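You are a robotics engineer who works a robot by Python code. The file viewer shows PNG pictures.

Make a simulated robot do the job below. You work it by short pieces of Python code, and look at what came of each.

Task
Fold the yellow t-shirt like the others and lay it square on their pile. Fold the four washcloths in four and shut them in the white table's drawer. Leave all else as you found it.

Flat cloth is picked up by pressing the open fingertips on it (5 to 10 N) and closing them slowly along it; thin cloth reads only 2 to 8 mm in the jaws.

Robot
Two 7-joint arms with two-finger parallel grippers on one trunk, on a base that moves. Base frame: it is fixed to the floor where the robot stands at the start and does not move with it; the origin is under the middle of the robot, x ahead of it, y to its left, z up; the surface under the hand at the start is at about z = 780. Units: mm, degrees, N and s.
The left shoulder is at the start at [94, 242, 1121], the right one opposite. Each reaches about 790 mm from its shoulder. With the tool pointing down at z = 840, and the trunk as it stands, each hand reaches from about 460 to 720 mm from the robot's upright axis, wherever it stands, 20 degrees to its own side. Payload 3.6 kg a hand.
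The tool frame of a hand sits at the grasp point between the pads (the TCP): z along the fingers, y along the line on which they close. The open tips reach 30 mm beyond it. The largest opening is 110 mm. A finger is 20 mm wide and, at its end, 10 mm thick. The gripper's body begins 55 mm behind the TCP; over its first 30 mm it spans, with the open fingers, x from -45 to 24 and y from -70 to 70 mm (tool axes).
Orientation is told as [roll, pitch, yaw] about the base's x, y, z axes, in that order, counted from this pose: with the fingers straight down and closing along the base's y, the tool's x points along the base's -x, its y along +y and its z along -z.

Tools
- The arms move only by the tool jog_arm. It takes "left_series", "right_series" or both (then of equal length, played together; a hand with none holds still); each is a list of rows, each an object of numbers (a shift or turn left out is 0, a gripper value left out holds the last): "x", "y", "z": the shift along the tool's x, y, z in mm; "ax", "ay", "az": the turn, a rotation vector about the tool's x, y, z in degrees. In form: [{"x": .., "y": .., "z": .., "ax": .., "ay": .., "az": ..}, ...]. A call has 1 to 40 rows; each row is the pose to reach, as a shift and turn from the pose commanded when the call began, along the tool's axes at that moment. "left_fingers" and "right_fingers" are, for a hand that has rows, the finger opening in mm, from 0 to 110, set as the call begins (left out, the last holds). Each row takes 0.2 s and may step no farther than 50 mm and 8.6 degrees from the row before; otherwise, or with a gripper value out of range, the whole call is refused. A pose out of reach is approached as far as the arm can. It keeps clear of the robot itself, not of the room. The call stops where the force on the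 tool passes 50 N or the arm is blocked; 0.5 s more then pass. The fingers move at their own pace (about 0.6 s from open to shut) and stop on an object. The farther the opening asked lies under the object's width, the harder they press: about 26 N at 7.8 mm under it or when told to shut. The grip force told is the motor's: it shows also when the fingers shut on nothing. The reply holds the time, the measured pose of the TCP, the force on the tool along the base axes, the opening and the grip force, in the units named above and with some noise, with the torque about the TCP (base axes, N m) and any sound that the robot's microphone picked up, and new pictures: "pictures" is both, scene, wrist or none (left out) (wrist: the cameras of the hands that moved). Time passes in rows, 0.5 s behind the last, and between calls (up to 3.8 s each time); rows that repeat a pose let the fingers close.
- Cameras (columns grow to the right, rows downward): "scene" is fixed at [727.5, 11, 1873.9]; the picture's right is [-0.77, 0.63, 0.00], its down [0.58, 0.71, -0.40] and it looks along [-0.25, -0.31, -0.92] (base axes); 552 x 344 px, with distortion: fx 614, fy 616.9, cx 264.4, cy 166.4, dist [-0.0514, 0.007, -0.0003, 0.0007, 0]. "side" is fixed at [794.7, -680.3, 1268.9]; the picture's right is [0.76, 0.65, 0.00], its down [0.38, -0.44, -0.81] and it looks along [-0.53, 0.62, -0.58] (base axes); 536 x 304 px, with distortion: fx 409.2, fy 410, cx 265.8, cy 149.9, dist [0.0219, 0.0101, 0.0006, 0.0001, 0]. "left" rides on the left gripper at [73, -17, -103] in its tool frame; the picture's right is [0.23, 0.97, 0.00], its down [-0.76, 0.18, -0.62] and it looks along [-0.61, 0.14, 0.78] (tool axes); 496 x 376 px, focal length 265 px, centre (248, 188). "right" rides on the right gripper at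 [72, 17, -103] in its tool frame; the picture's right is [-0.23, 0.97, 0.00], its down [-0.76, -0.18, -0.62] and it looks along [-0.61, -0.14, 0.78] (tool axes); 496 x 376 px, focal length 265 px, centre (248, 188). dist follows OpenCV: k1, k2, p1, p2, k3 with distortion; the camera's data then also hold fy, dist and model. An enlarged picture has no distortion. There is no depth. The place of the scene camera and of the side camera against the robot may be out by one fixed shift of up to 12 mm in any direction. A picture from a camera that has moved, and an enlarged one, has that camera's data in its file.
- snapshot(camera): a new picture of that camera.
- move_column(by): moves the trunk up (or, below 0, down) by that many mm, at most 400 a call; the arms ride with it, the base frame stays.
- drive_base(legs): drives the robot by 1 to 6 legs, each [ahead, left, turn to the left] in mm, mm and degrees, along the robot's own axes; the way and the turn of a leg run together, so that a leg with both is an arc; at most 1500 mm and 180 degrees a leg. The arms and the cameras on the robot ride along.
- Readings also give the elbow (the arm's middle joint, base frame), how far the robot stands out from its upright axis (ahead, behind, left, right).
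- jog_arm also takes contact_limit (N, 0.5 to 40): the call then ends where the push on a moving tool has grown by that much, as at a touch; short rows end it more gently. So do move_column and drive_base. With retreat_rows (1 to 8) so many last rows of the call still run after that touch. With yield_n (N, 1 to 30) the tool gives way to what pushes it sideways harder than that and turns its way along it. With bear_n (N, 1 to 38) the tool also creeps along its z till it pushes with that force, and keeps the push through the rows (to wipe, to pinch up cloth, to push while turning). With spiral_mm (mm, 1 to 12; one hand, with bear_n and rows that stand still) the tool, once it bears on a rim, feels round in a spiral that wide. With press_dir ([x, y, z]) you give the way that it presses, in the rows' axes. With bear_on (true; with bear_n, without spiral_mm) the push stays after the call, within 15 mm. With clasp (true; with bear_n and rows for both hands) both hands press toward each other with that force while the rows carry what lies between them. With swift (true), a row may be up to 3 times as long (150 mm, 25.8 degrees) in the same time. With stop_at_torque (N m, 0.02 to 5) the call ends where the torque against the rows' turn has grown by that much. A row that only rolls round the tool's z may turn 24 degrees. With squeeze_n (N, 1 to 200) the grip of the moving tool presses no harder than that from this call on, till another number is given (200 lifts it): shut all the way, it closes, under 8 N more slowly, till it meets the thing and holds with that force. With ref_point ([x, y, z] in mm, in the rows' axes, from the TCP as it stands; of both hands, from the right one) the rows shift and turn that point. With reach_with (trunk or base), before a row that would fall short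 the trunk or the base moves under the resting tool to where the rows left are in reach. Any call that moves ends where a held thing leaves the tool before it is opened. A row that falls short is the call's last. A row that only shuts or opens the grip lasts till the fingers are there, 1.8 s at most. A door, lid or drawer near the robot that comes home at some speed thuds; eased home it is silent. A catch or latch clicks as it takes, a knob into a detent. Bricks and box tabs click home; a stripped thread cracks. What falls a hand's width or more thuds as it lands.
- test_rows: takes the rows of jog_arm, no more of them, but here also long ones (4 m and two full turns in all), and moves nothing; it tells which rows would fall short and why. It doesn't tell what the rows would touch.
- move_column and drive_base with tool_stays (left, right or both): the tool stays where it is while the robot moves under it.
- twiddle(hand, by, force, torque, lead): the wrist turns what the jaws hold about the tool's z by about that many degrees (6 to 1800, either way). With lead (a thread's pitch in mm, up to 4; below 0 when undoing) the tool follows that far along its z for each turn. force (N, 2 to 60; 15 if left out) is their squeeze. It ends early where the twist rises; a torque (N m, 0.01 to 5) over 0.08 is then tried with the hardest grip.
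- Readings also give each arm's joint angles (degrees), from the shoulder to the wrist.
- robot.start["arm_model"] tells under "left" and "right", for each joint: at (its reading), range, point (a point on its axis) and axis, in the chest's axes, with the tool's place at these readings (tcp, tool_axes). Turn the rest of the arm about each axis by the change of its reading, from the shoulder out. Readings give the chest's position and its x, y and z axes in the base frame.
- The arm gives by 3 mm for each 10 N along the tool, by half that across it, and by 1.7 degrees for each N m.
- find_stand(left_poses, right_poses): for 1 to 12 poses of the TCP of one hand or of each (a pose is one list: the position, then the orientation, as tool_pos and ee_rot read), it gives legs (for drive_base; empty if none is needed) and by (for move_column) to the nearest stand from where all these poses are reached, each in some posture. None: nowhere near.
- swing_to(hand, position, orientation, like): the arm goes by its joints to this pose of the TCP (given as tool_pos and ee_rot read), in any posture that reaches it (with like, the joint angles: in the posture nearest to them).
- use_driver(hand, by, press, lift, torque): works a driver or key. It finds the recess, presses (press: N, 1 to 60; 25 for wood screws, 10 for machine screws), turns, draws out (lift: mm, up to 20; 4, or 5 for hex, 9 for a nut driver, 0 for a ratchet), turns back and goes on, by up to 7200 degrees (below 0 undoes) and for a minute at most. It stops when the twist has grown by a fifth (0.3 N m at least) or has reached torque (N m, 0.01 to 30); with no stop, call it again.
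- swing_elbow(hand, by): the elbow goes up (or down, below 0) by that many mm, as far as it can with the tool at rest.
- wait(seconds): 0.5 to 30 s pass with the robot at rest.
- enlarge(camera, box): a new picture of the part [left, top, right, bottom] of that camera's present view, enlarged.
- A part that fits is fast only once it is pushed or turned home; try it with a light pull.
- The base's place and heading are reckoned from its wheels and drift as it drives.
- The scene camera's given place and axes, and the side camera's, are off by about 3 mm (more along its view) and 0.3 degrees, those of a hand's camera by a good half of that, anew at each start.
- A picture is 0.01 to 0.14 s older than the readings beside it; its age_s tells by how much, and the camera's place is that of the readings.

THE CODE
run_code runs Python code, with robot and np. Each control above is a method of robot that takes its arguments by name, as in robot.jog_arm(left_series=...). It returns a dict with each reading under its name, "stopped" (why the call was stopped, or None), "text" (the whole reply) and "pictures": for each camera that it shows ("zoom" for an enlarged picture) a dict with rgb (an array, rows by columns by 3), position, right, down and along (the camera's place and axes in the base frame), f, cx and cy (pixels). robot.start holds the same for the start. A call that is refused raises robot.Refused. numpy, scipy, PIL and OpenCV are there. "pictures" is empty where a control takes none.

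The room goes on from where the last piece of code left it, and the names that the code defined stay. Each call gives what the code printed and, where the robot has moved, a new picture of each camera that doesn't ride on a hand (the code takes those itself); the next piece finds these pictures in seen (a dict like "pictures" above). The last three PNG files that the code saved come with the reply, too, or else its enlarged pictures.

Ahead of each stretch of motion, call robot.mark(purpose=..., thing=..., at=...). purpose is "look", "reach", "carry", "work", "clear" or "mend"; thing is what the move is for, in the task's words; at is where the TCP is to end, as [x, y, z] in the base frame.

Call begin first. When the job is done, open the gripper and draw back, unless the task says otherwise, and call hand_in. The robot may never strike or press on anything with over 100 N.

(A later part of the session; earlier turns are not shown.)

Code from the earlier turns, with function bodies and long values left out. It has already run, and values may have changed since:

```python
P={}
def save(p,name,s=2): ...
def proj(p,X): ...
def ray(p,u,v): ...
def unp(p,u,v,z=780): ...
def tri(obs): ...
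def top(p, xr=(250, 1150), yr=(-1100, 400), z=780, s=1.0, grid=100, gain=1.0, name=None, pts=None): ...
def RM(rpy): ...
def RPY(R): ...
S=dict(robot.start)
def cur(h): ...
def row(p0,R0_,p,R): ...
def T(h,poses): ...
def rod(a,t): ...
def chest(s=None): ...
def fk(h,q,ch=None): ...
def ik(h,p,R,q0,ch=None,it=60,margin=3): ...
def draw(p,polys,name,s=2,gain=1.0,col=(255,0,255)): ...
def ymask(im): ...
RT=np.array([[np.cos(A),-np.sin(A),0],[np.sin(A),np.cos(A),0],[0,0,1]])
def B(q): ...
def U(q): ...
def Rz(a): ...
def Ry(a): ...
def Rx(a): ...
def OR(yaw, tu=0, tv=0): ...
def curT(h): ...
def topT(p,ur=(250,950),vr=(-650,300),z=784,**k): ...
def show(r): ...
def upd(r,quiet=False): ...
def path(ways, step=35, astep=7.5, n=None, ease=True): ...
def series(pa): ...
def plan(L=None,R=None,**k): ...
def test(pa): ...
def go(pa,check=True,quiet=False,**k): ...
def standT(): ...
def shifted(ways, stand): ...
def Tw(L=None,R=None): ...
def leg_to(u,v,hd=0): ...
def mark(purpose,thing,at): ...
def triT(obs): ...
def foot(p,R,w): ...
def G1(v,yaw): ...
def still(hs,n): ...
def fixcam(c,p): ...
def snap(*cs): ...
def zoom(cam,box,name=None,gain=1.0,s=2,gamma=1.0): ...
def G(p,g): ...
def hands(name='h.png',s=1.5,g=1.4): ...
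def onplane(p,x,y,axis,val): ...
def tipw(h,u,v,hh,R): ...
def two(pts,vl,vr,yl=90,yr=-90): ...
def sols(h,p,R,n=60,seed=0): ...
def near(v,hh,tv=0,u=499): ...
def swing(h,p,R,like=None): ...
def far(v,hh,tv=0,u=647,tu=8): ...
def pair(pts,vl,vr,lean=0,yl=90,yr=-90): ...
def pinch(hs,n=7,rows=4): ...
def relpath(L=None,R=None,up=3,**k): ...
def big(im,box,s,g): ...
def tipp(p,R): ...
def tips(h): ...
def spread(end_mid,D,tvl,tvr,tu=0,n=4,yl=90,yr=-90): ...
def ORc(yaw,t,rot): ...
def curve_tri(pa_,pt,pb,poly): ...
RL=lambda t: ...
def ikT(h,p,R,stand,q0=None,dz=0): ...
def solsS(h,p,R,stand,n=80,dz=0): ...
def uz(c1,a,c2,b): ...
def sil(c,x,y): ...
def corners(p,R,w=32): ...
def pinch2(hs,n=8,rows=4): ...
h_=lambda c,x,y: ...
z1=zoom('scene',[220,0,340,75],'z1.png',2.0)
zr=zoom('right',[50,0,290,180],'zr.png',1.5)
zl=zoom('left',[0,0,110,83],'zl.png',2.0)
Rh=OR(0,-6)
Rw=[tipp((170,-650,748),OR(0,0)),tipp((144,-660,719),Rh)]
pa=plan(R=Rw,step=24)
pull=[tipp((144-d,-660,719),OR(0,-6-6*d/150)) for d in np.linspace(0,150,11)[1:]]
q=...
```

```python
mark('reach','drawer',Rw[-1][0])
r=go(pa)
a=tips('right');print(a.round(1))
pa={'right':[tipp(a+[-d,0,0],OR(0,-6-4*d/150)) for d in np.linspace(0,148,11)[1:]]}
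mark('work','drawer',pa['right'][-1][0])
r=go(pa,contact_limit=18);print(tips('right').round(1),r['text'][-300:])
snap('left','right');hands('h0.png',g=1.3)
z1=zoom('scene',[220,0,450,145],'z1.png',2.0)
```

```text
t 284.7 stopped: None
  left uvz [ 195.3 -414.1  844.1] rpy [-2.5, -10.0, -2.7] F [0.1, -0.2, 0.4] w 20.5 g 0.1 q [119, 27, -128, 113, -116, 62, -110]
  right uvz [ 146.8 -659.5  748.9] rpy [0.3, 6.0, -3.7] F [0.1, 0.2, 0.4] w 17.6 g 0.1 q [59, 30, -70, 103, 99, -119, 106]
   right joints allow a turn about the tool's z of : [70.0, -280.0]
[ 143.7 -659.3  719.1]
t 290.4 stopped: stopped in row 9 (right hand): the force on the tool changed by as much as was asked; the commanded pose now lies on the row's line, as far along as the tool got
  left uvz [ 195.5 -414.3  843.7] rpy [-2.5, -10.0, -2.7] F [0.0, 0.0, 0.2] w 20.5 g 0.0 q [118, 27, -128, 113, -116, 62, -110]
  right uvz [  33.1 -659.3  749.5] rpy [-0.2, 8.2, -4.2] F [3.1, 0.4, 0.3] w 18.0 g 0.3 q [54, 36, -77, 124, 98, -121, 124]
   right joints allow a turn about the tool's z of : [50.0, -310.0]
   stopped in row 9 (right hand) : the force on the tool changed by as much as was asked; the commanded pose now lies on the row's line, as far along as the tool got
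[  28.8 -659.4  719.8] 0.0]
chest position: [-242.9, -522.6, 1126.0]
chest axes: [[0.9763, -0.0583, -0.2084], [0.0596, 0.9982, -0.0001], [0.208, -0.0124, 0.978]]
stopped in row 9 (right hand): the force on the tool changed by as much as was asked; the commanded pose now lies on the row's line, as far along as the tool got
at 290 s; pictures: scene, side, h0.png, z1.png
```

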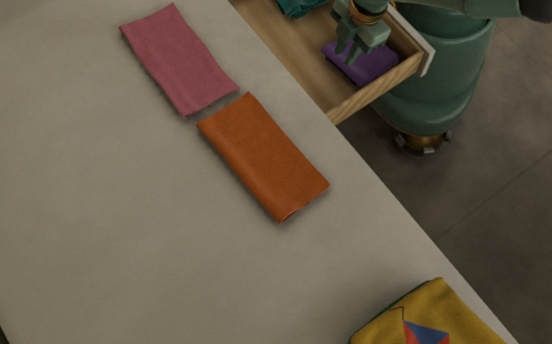

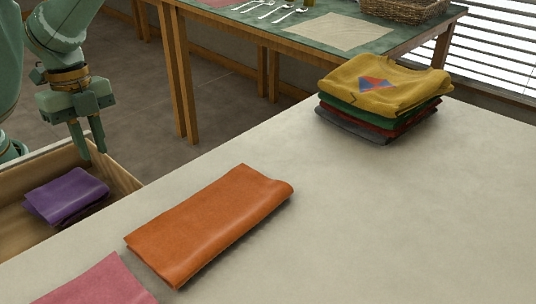

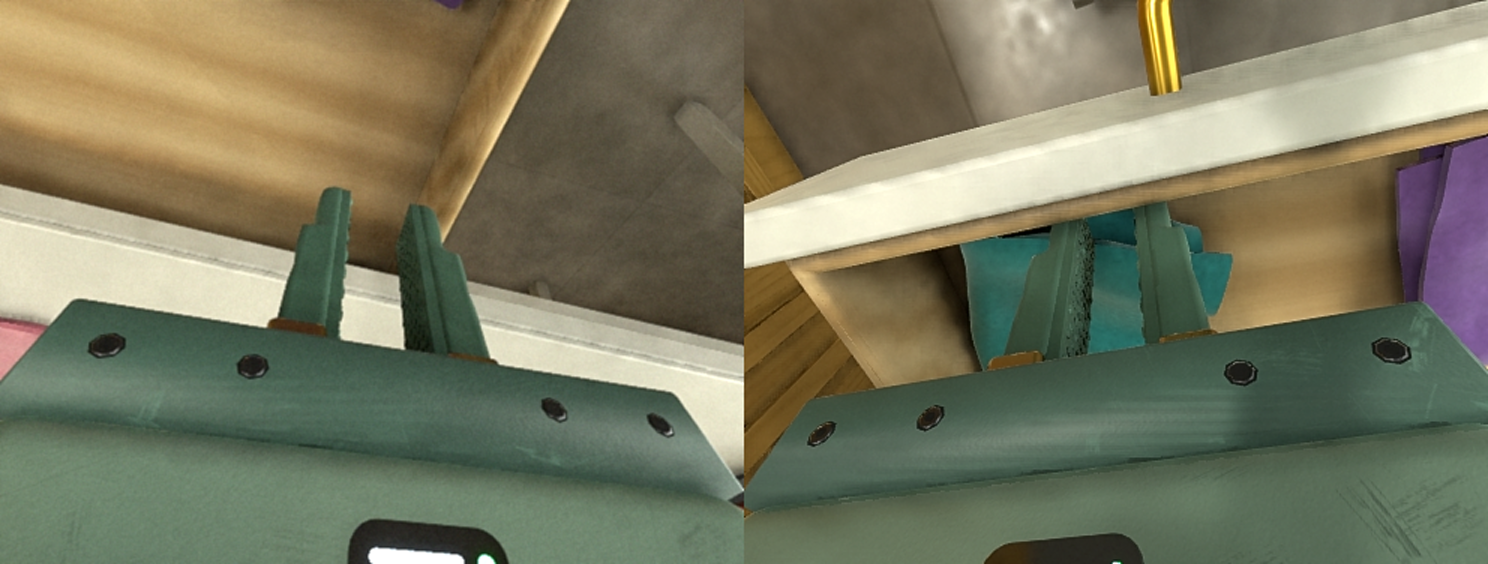

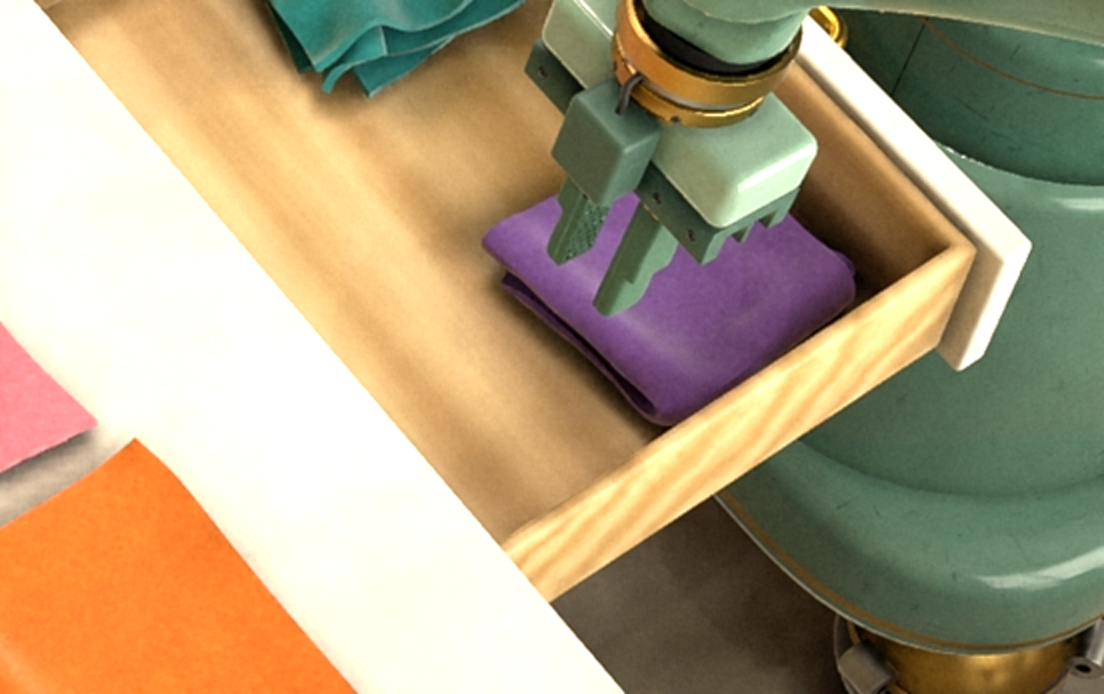

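```python
z2=zoom('side',[10,150,150,240],'z2.png',2.2)
topT(z1,(0,310),(-800,-340),z=675,s=2.2,grid=25,gain=2.0,name='ts.png')
print('panel',onplane(z1,1030/2,243/2,2,744))
z3=zoom('scene',[110,0,350,230])
topT(z3,(350,560),(-800,-190),z=788,s=1.7,grid=25,gain=1.7,name='top.png')
```

```text
panel [ -11.  -349.3  744. ]
at 290 s; pictures: z2.png, ts.png, top.png
```

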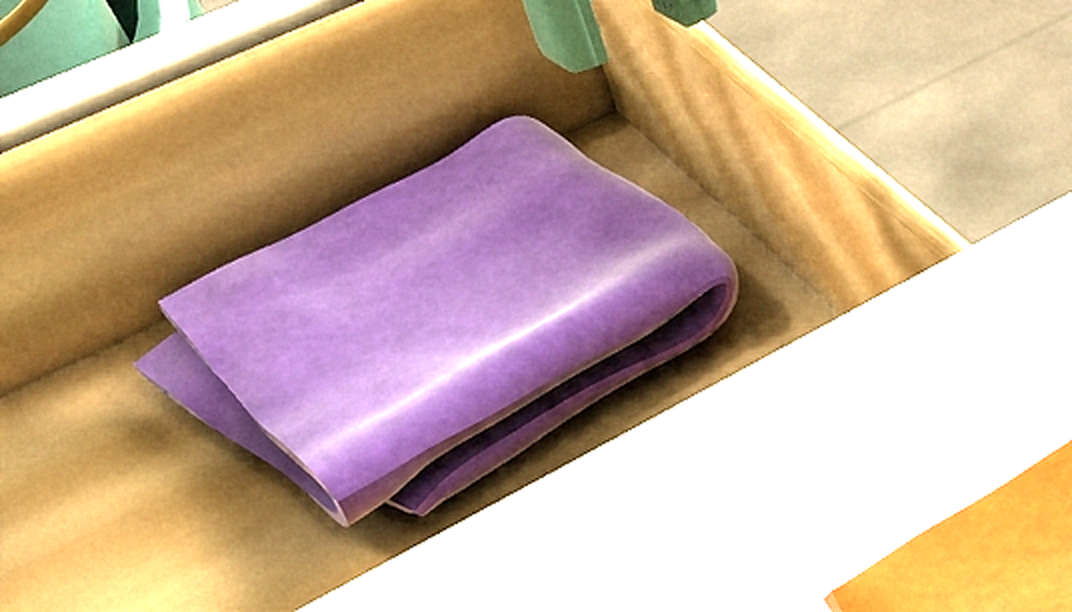

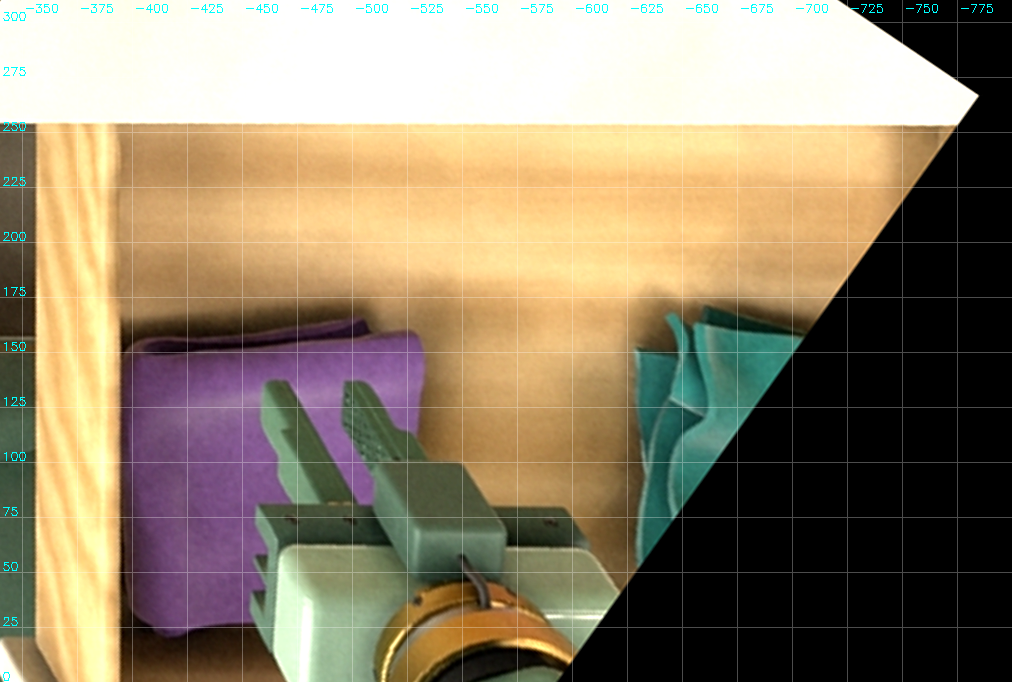

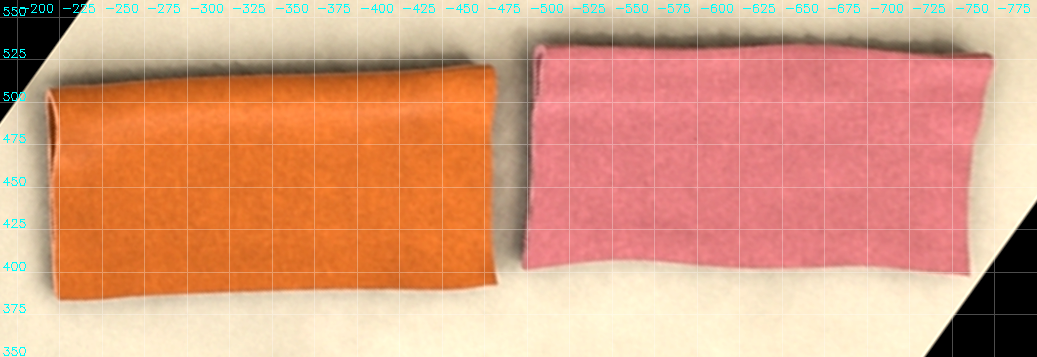

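```python
st3=(-240,-520,0);dd=np.array([st3[0],st3[1],0])-standT()[0];print(dd)
RpL=Rz(2.5)@OR(0,20);RpR=Rz(-1)@OR(0,20)
pL=tipp(np.array([440,-359,880])-dd,RpL);pR=tipp(np.array([452,-625,880])-dd,RpR)
a=tips('right');b=tips('left')
Rw=[tipp(a+[14,0,14],OR(0,-7)),tipp((95,-658,785),OR(0,-2)),tipp((250,-652,850),OR(0,10)),pR]
L=[tipp(b+[3,0,2],OR(0,10,-2)),tipp((235,-408,832),OR(0,12)),tipp((310,-394,860),OR(1,16)),pL]
pa=plan(L,Rw,step=40);print(len(pa['left']),test(pa))
mark('reach','orange and pink washcloths',pR[0]+dd)
r=go(pa,left_fingers=52,right_fingers=52,quiet=True)
r=upd(robot.drive_base(legs=[leg_to(*st3)]))
print(standT(),tips('left').round(),tips('right').round())
snap('left','right')
topT(P['left'],(340,580),(-530,-170),z=789,s=2.6,grid=25,gain=1.0,name='tl.png')
topT(P['right'],(340,580),(-820,-460),z=789,s=2.6,grid=25,gain=1.0,name='tr.png')
```

```text
[48.17349553 19.07798738  0.        ]
12 every row is in reach
t 294.9 stopped: None
  left uvz [ 429.7 -362.8  908.5] rpy [0.1, -19.9, -1.2] F [0.0, -0.4, 0.4] w 52.6 g 0.1 q [117, 20, -124, 73, -102, 65, -142]
  right uvz [ 442.1 -624.5  901.2] rpy [0.0, -18.8, -4.2] F [-0.1, -0.1, 0.0] w 51.8 g 0.0 q [81, 10, -57, 62, 80, -109, 76]
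(array([-238.67073911, -513.36345633,    0.        ]), np.float64(0.04999999999999982)) [ 440. -362.  880.] [ 452. -625.  873.]
at 295 s; pictures: scene, side, tl.png, tr.png
```

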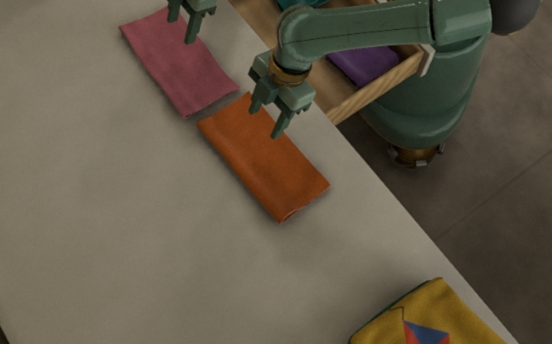

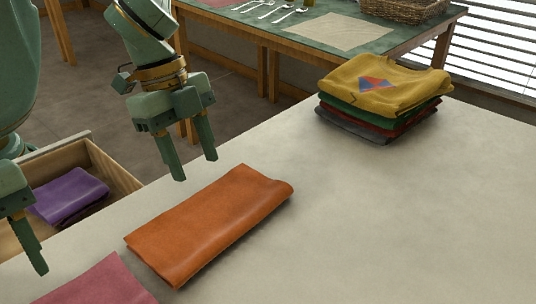

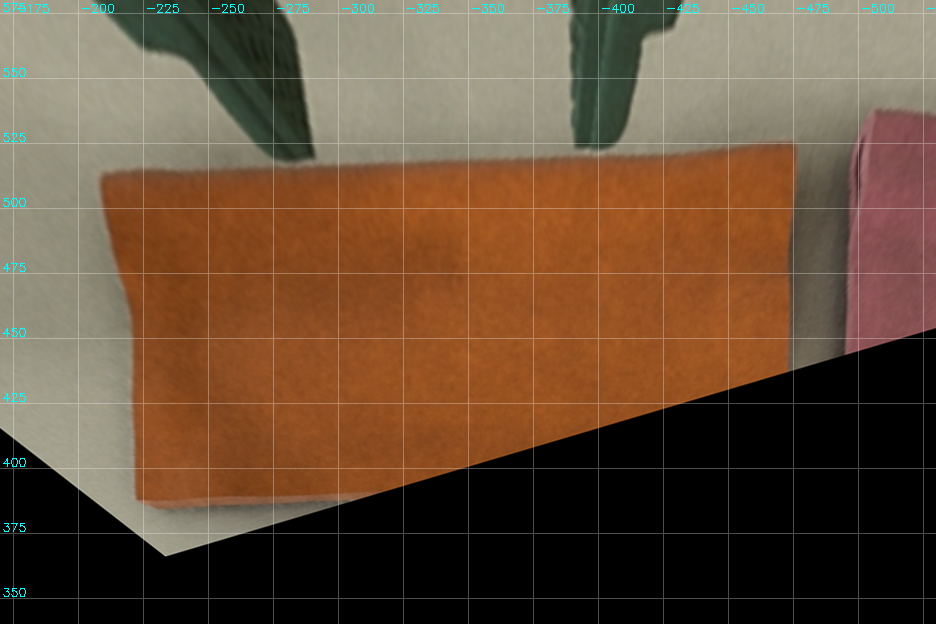

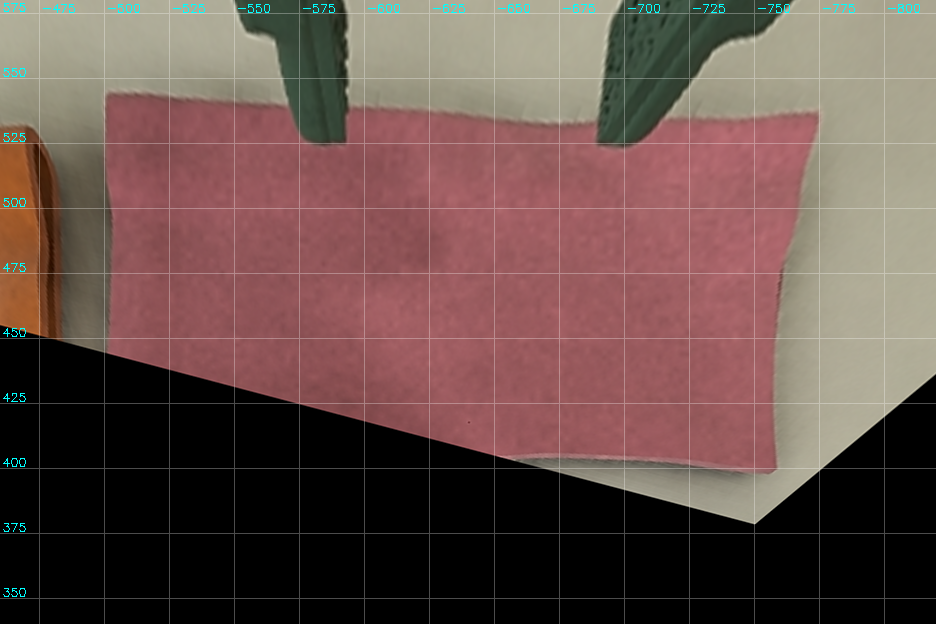

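```python
RpL=Rz(2)@OR(0,20);RpR=Rz(-1.5)@OR(0,20)
L=[tipw('left',456,-357,45,RpL),tipw('left',462,-355.5,10,RpL)]
Rw=[tipw('right',473,-624,45,RpR),tipw('right',479,-623.5,8,RpR)]
pa=plan(L,Rw,step=26);print(test(pa))
mark('reach','orange and pink washcloths',Rw[-1][0])
r=go(pa,quiet=True)
print(tips('left').round(1),tips('right').round(1))
r=pinch2(['left','right'],8)
snap('left','right');hands('h0.png')
```

```text
every row is in reach
[ 462.2 -355.4  789.9] [ 479.  -622.9  790.7]
pressed [('left', [461.9, -355.0, 784.4], [0.9, -0.9, 7.2]), ('right', [479.1, -623.5, 786.0], [-0.6, -0.2, 6.6])]
t 299.9 stopped: None
  left uvz [ 451.8 -355.2  812.4] rpy [0.4, -20.2, -1.6] F [0.1, 1.9, 8.5] w 10.4 g 17.6 q [103, 15, -124, 58, -102, 57, -145]
  right uvz [ 468.4 -622.6  813.9] rpy [0.2, -20.5, -5.3] F [0.2, 0.4, 7.9] w 11.2 g 16.5 q [78, 4, -59, 43, 67, -87, 61]
   left_mean force : [0.0, 1.45, 8.2]
   right_mean force : [0.04, 0.34, 7.73]
   left joints allow a turn about the tool's z of : [20.0, -340.0]
   right joints allow a turn about the tool's z of : [120.0, -230.0]
at 300 s; pictures: scene, side, h0.png
```

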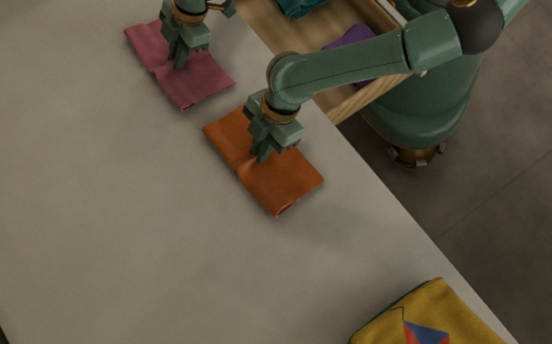

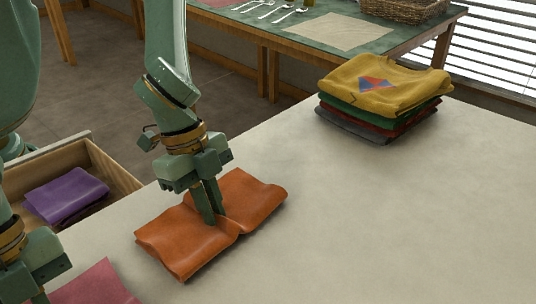

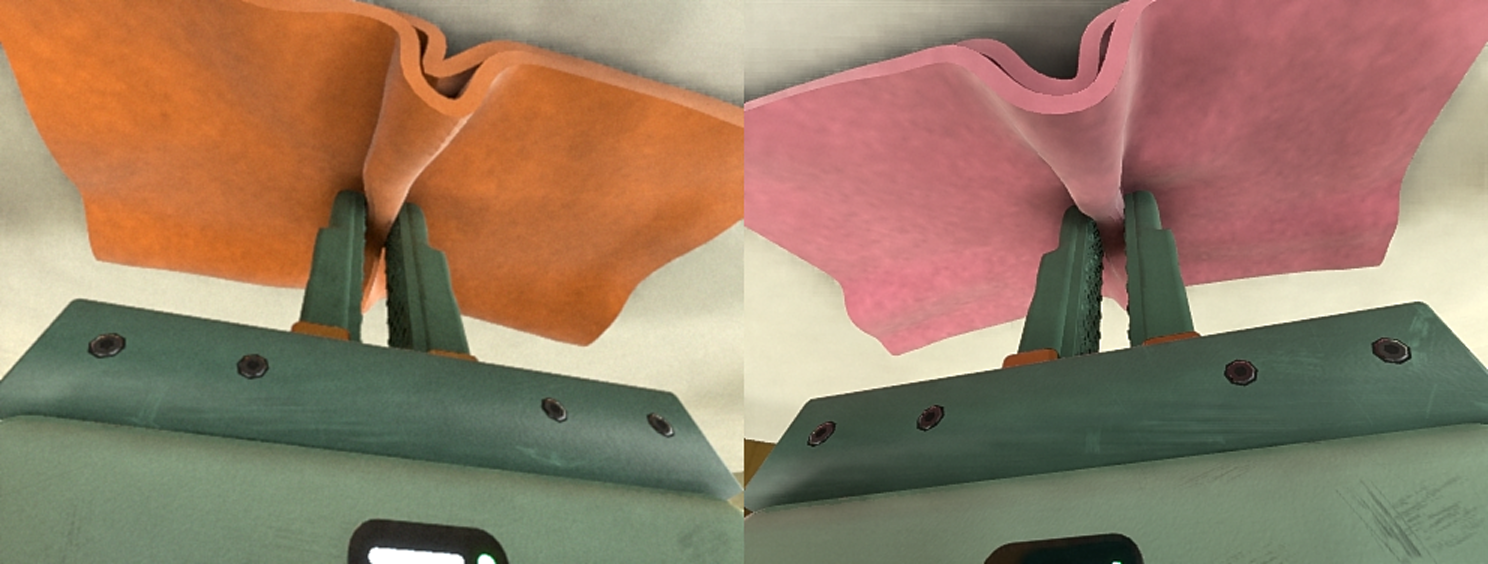

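```python
a,b=tips('left'),tips('right')
L=[tipp(a+[0,0,18],RpL),tipp(a+[-3,0,100],RpL),tipp((440,-358,940),Rz(1)@OR(0,18)),tipp((330,-364,945),OR(0,17)),tipp((240,-368,935),OR(0,17))]
Rw=[tipp(b+[0,0,18],RpR),tipp(b+[-3,0,100],RpR),tipp((455,-618,940),Rz(-1)@OR(0,18)),tipp((335,-585,945),OR(0,17)),tipp((238,-560,925),OR(0,17))]
pa=plan(L,Rw,step=21);t=test(pa);print(len(pa['left']),t)
mark('carry','orange and pink washcloths',Rw[-1][0])
r=go(pa,squeeze_n=200)
print(tips('left').round(1),tips('right').round(1))
snap('left','right');hands('h0.png')
z2=zoom('side',[0,50,220,260],'z2.png',1.4);z1=zoom('scene',[210,0,430,140],'z1.png',1.7)
```

```text
20 every row is in reach
t 304.4 stopped: None
  left uvz [ 231.6 -366.9  960.3] rpy [-0.2, -16.8, -3.5] F [0.2, -0.1, 0.3] w 10.1 g 16.4 q [136, 35, -125, 124, -112, 72, -115]
  right uvz [ 230.1 -561.2  950.9] rpy [-0.3, -16.7, -3.5] F [0.2, 0.1, -0.3] w 10.8 g 16.9 q [87, 19, -72, 114, 115, -136, 137]
   left joints allow a turn about the tool's z of : [60.0, -320.0]
   right joints allow a turn about the tool's z of : [40.0, -320.0]
[ 240.2 -367.   931.6] [ 238.7 -561.4  922.2]
at 305 s; pictures: scene, side, h0.png, z2.png, z1.png
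```

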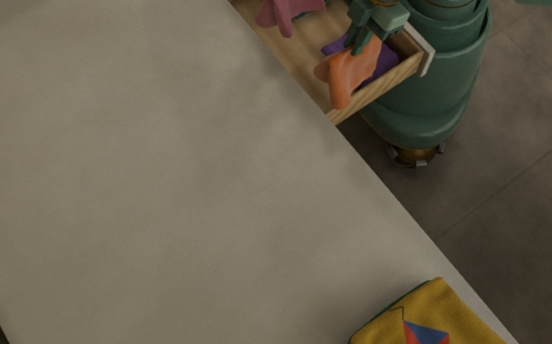

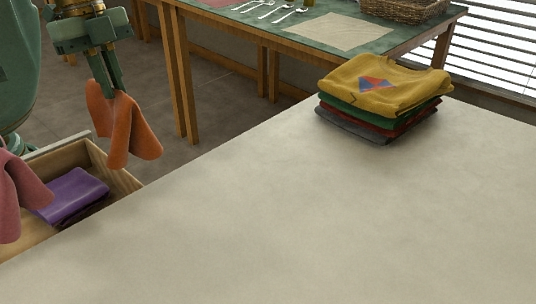

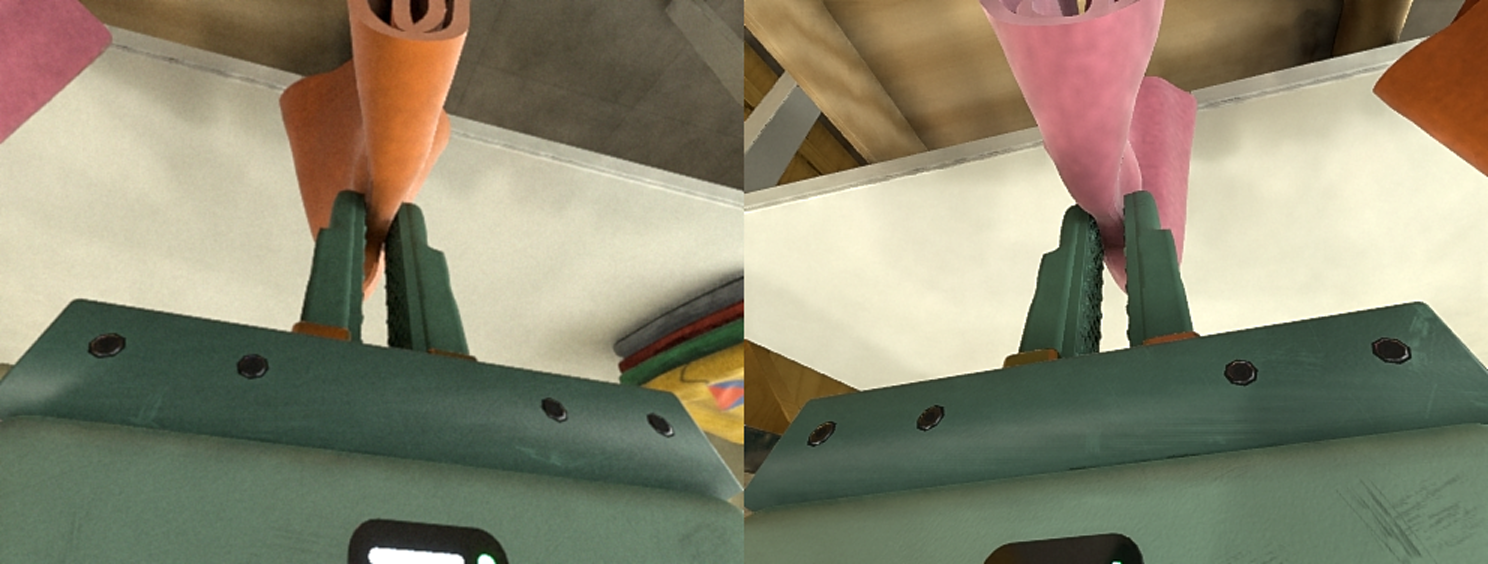

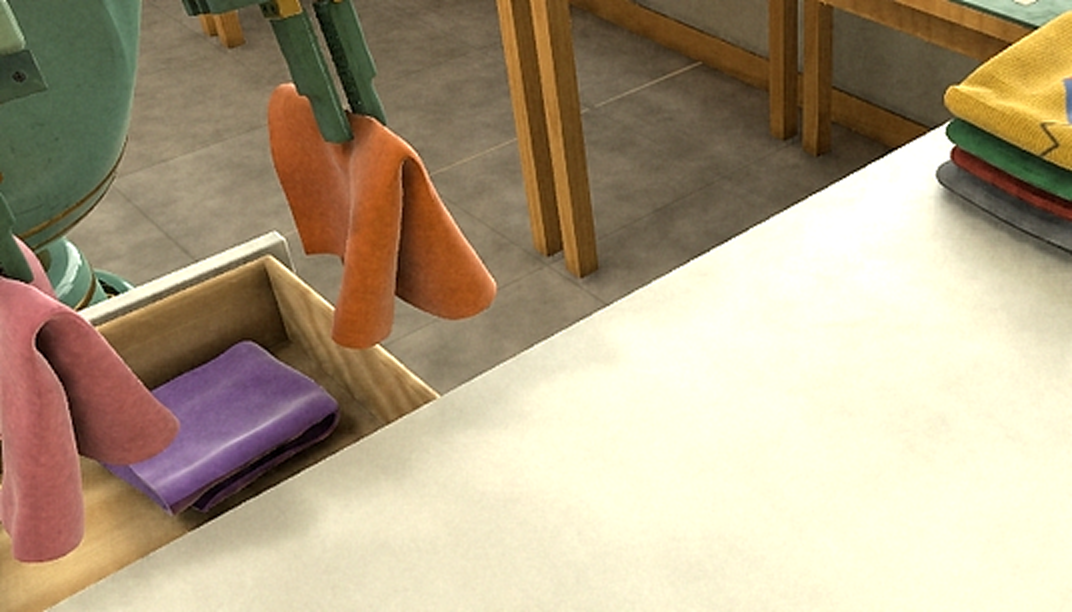

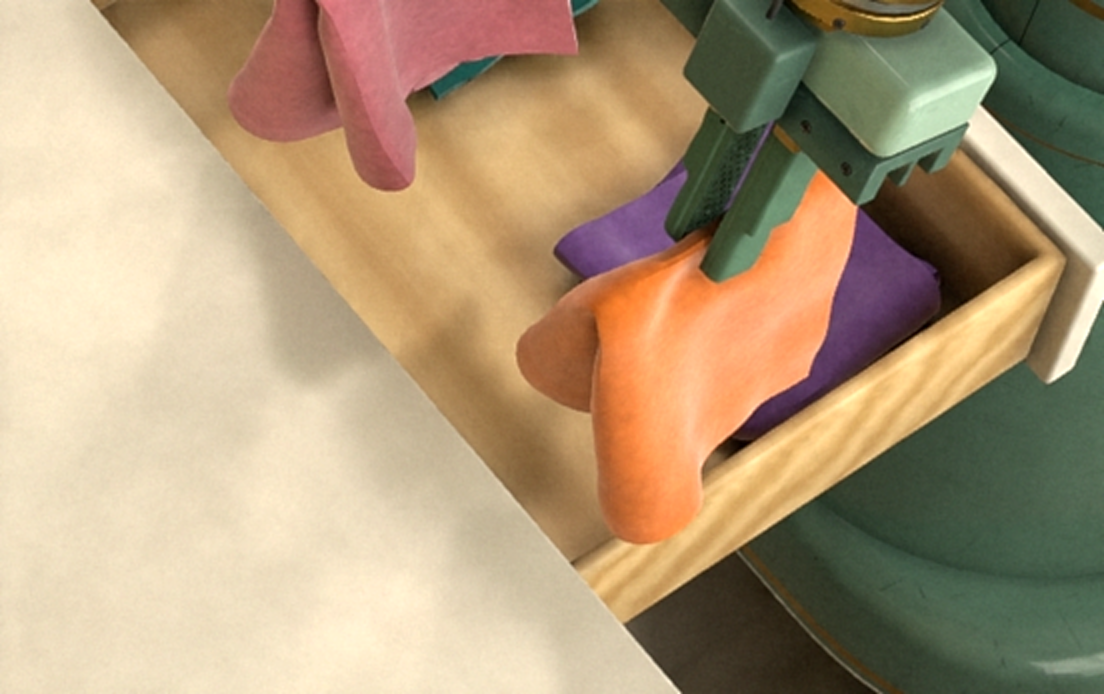

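```python
print('pink left leg',triT([h_(z2,172,440),h_(z1,390,187)]),'pink right leg',triT([h_(z2,55,558),h_(z1,245,120)]))
print('pink near corner',onplane(z1,577/2,53/2,1,-555))
print('orange left leg',triT([h_(z2,487,305),h_(z1,640,540)]),'right leg',triT([h_(z2,362,345),h_(z1,525,375)]))
print('orange near',onplane(z2,305/2,252/2,1,-372),onplane(z1,810/2,375/2,1,-360))
print('orange apex',triT([h_(z2,408,152),h_(z1,597,318)]))
print('pink apex',onplane(z2,48/2,315/2,1,-561))
```

```text
pink left leg (array([ 262.6, -525.5,  814.7]), array([0.7, 0.7])) pink right leg (array([ 284. , -599.7,  796.3]), array([0.4, 0.4]))
pink near corner [ 136.4 -555.   777.7]
orange left leg (array([ 281.9, -334.1,  814.8]), array([0.4, 0.4])) right leg (array([ 277.3, -415.7,  826.3]), array([0.2, 0.2]))
orange near [ 108.9 -372.   792.3] [ 169.7 -360.   798.1]
orange apex (array([ 291.9, -368.6,  941.8]), array([0.5, 0.5]))
pink apex [ 309.6 -561.   943.5]
at 305 s; pictures: none, as the robot has not moved
```

```python
Rw=[tipp((231,-563,880),Rz(1)@OR(0,17)),tipp((229,-566,830),Rz(4)@OR(0,19)),tipp((229,-568,796),Rz(6)@OR(0,21))]
pa=plan(R=Rw,step=22);t=test(pa);print(len(pa['right']),t)
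mark('carry','pink washcloth',Rw[-1][0])
r=go(pa)
snap('left','right');hands('h0.png',g=1.2)
z2=zoom('side',[0,150,160,290],'z2.png',1.8);z1=zoom('scene',[210,0,400,120],'z1.png',1.8)
```

```text
7 every row is in reach
t 308.9 stopped: None
  left uvz [ 231.7 -367.   960.4] rpy [-0.2, -16.8, -3.5] F [0.1, -0.2, 0.3] w 10.1 g 15.7 q [136, 35, -125, 124, -112, 72, -115]
  right uvz [ 218.  -568.5  823.7] rpy [0.3, -20.7, 2.7] F [-0.2, -0.1, -0.2] w 10.8 g 16.3 q [62, 22, -71, 116, 80, -124, 115]
   right joints allow a turn about the tool's z of : [90.0, -290.0]
at 310 s; pictures: scene, side, h0.png, z2.png, z1.png
```

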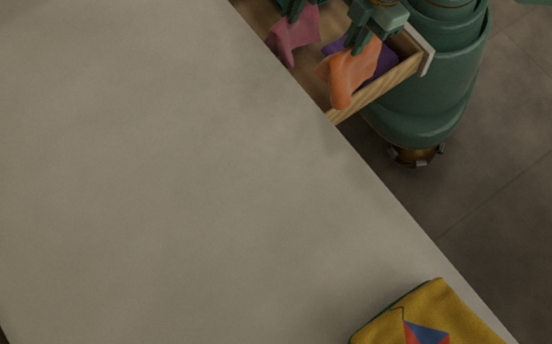

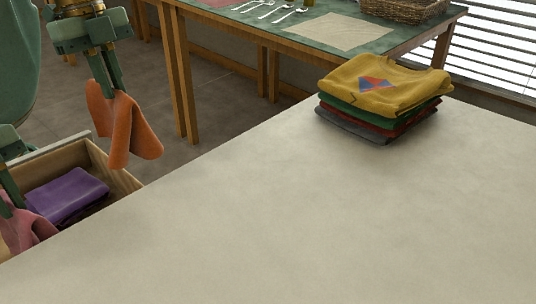

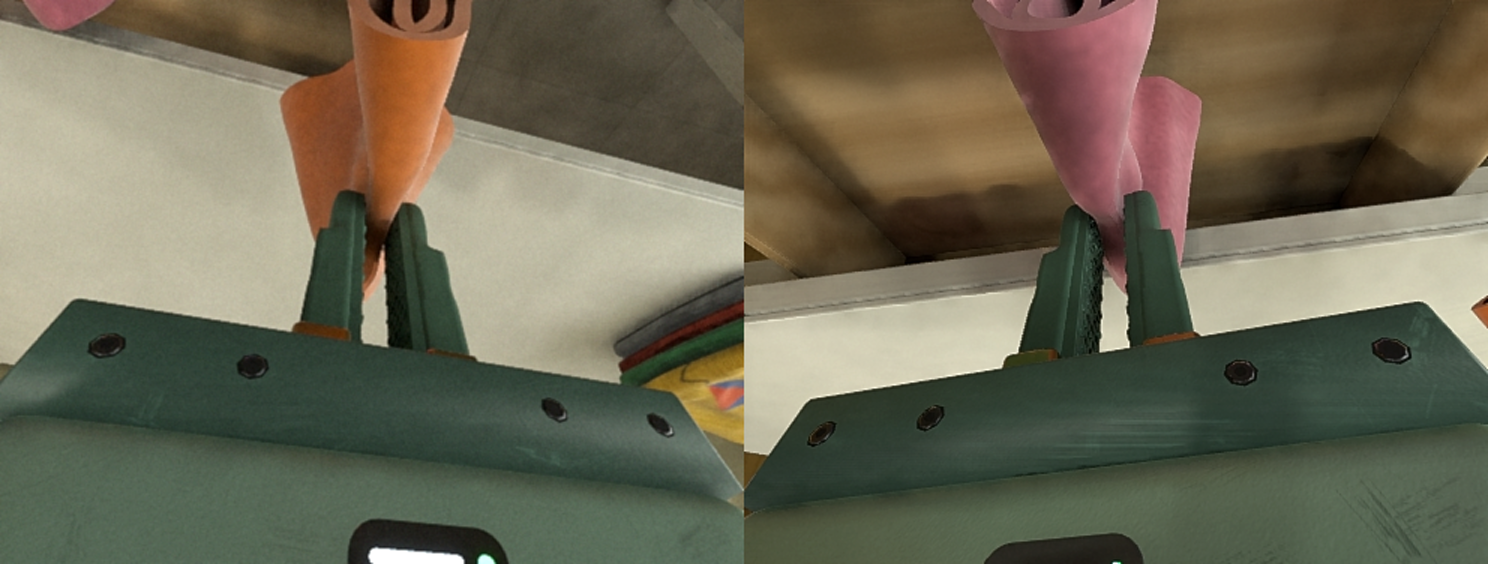

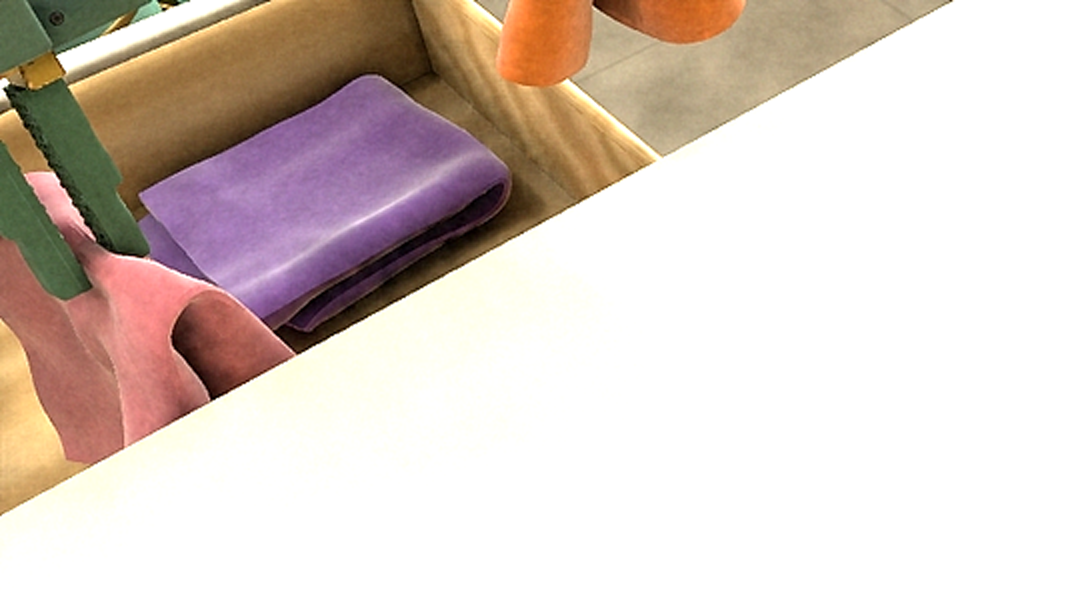

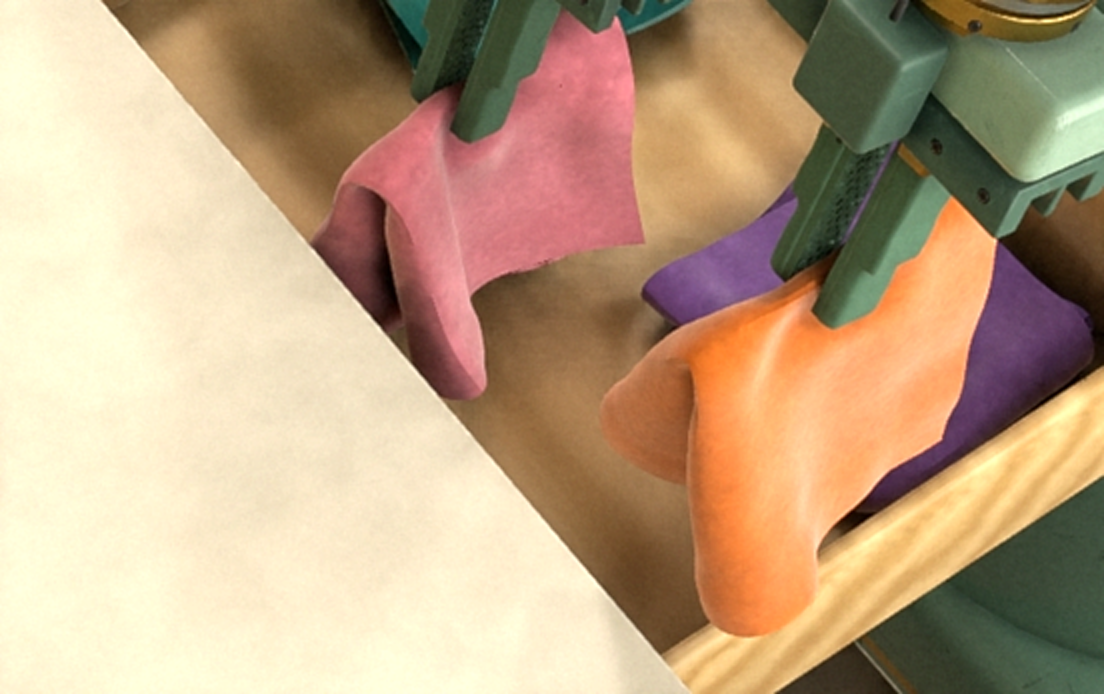

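```python
ap=triT([h_(z2,205,290),h_(z1,362,186)]);print('apex',ap,'tips',tips('right').round(1))
print('near trailing',[onplane(z1,643/2,243/2,2,z_) for z_ in (680,690)],'near leading',[onplane(z2,66/2,460/2,2,z_) for z_ in (668,678)])
du=min(8,max(0,291-ap[0][0]));print(du)
Rw=[tipp((229+du,-574,781),Rz(6)@OR(0,21,1)),tipp((230+du,-620,766),Rz(7)@OR(0,21,5)),tipp((235+du,-666,735),Rz(8)@OR(0,20,10)),tipp((250,-706,704),Rz(8)@OR(0,19,14)),tipp((256,-731,689),Rz(7)@OR(0,18,15))]
pa=plan(R=Rw,step=14);t=test(pa);print(len(pa['right']),t)
print(corners(*Rw[-1],w=10).round()[[0,2,4,6]])
mark('work','pink washcloth',Rw[-1][0])
r=go(pa)
snap('left','right');hands('h0.png',g=1.2)
z1=zoom('scene',[210,0,400,120],'z1.png',1.8)
```

```text
apex (array([ 281.4, -553.6,  814.7]), array([2., 2.])) tips [ 228.5 -567.2  795.6]
near trailing [array([ 146.4, -544.6,  680. ]), array([ 151.3, -539.6,  690. ])] near leading [array([ 159.9, -606.2,  668. ]), array([ 171.4, -606.7,  678. ])]
8
16 every row is in reach
[[ 284. -820.  762.]
 [ 267. -686.  799.]
 [ 218. -823.  742.]
 [ 201. -689.  778.]]
t 315.6 stopped: None
  left uvz [ 231.7 -367.   960.4] rpy [-0.2, -16.8, -3.5] F [-0.1, -0.2, -0.1] w 10.1 g 16.6 q [136, 35, -125, 124, -112, 72, -115]
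  right uvz [ 247.5 -739.8  717.2] rpy [15.4, -17.4, -1.3] F [0.0, 0.1, -0.2] w 10.8 g 15.7 q [44, 50, -59, 105, 72, -70, 62]
   right joints allow a turn about the tool's z of : [140.0, -240.0]
at 316 s; pictures: scene, side, h0.png, z1.png
```

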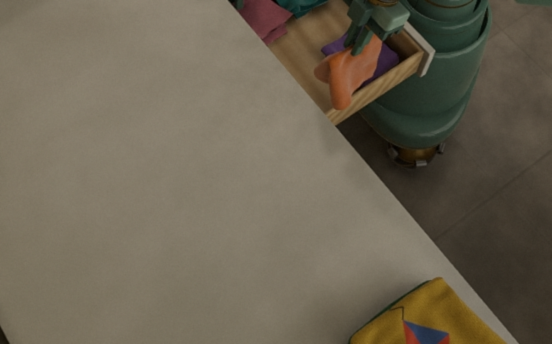

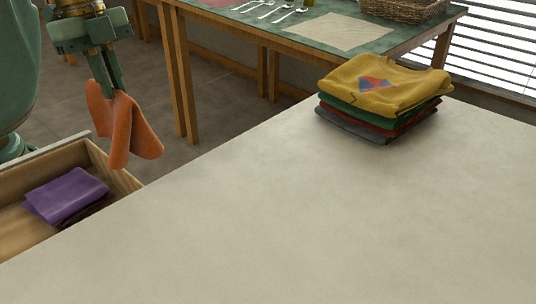

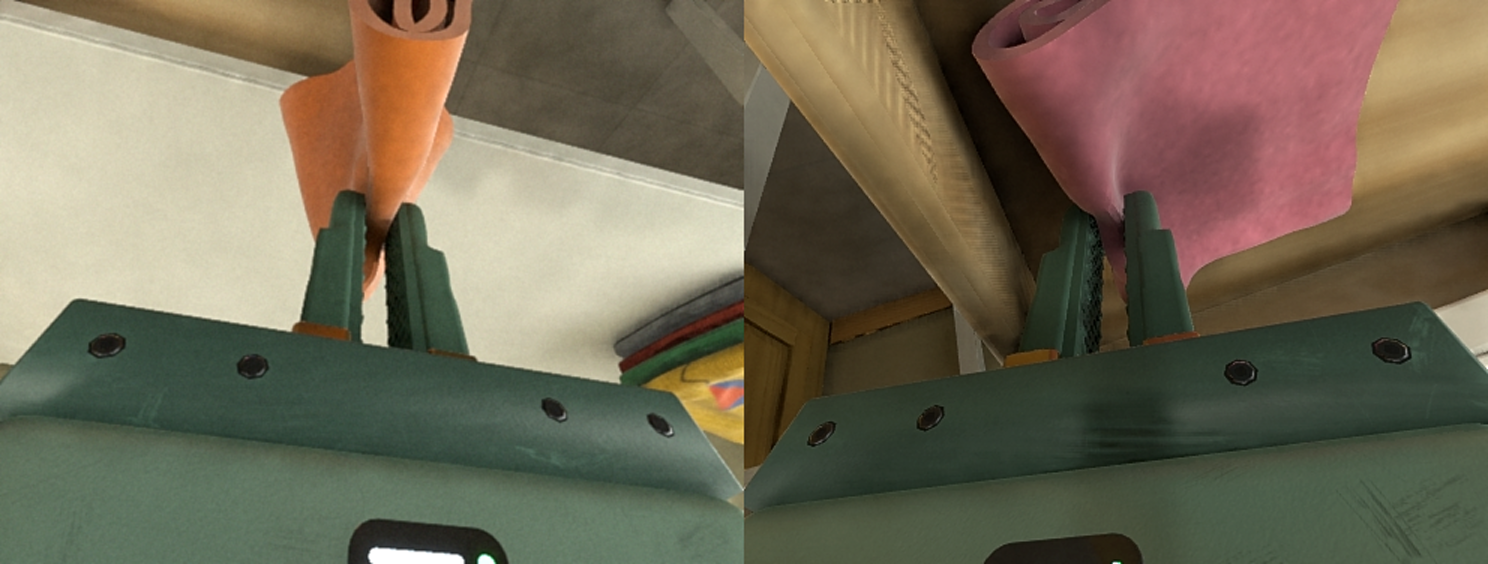

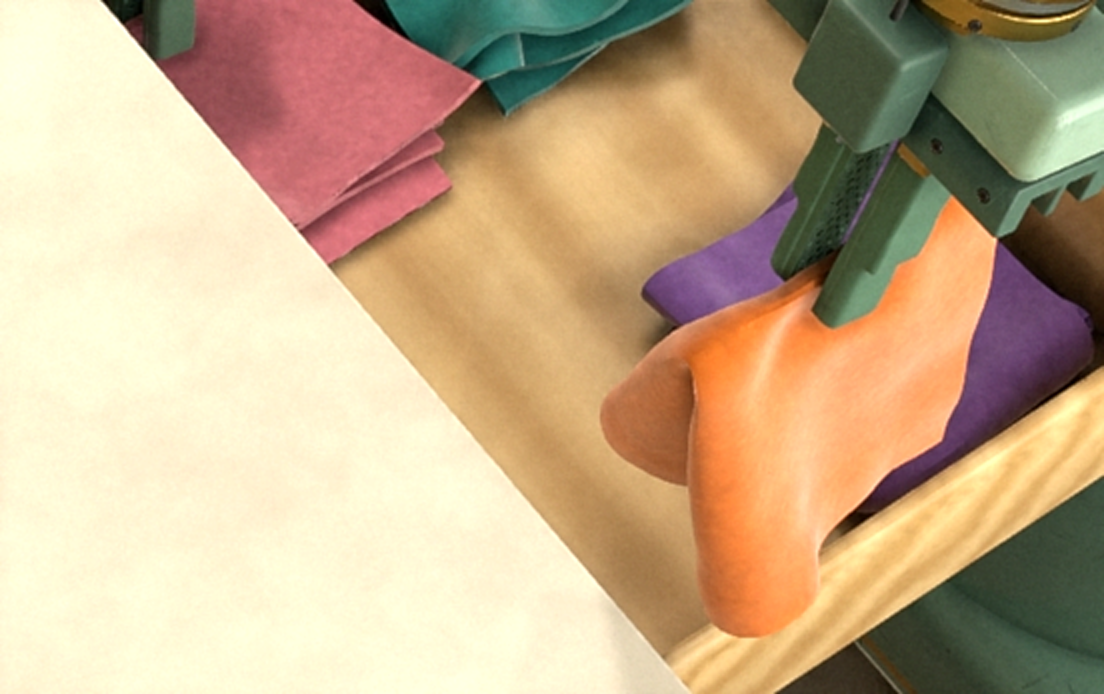

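```python
Rw=[tipp((252,-732,706),Rz(7)@OR(0,18,14)),tipp((243,-736,738),Rz(5)@OR(0,17,10)),tipp((215,-742,810),OR(0,10,3))]
pa=relpath(None,Rw,up=2,step=18)
mark('clear','pink washcloth',Rw[-1][0])
r=go(pa,right_fingers=22,quiet=True)
L=[tipp((236,-470,890),Rz(-2)@OR(0,17)),tipp((234,-560,840),Rz(-4)@OR(0,19)),tipp((234,-574,798),Rz(-5)@OR(0,20))]
snap('right');save(G(P['right'],1.4),'r.png',1.6)
topT(P['right'],(130,380),(-830,-530),z=688,s=2.6,grid=25,gain=1.6,name='tr.png')
z1=zoom('scene',[210,0,340,82],'z1.png',1.9)
```

```text
at 319 s; pictures: scene, side, r.png, tr.png, z1.png
```

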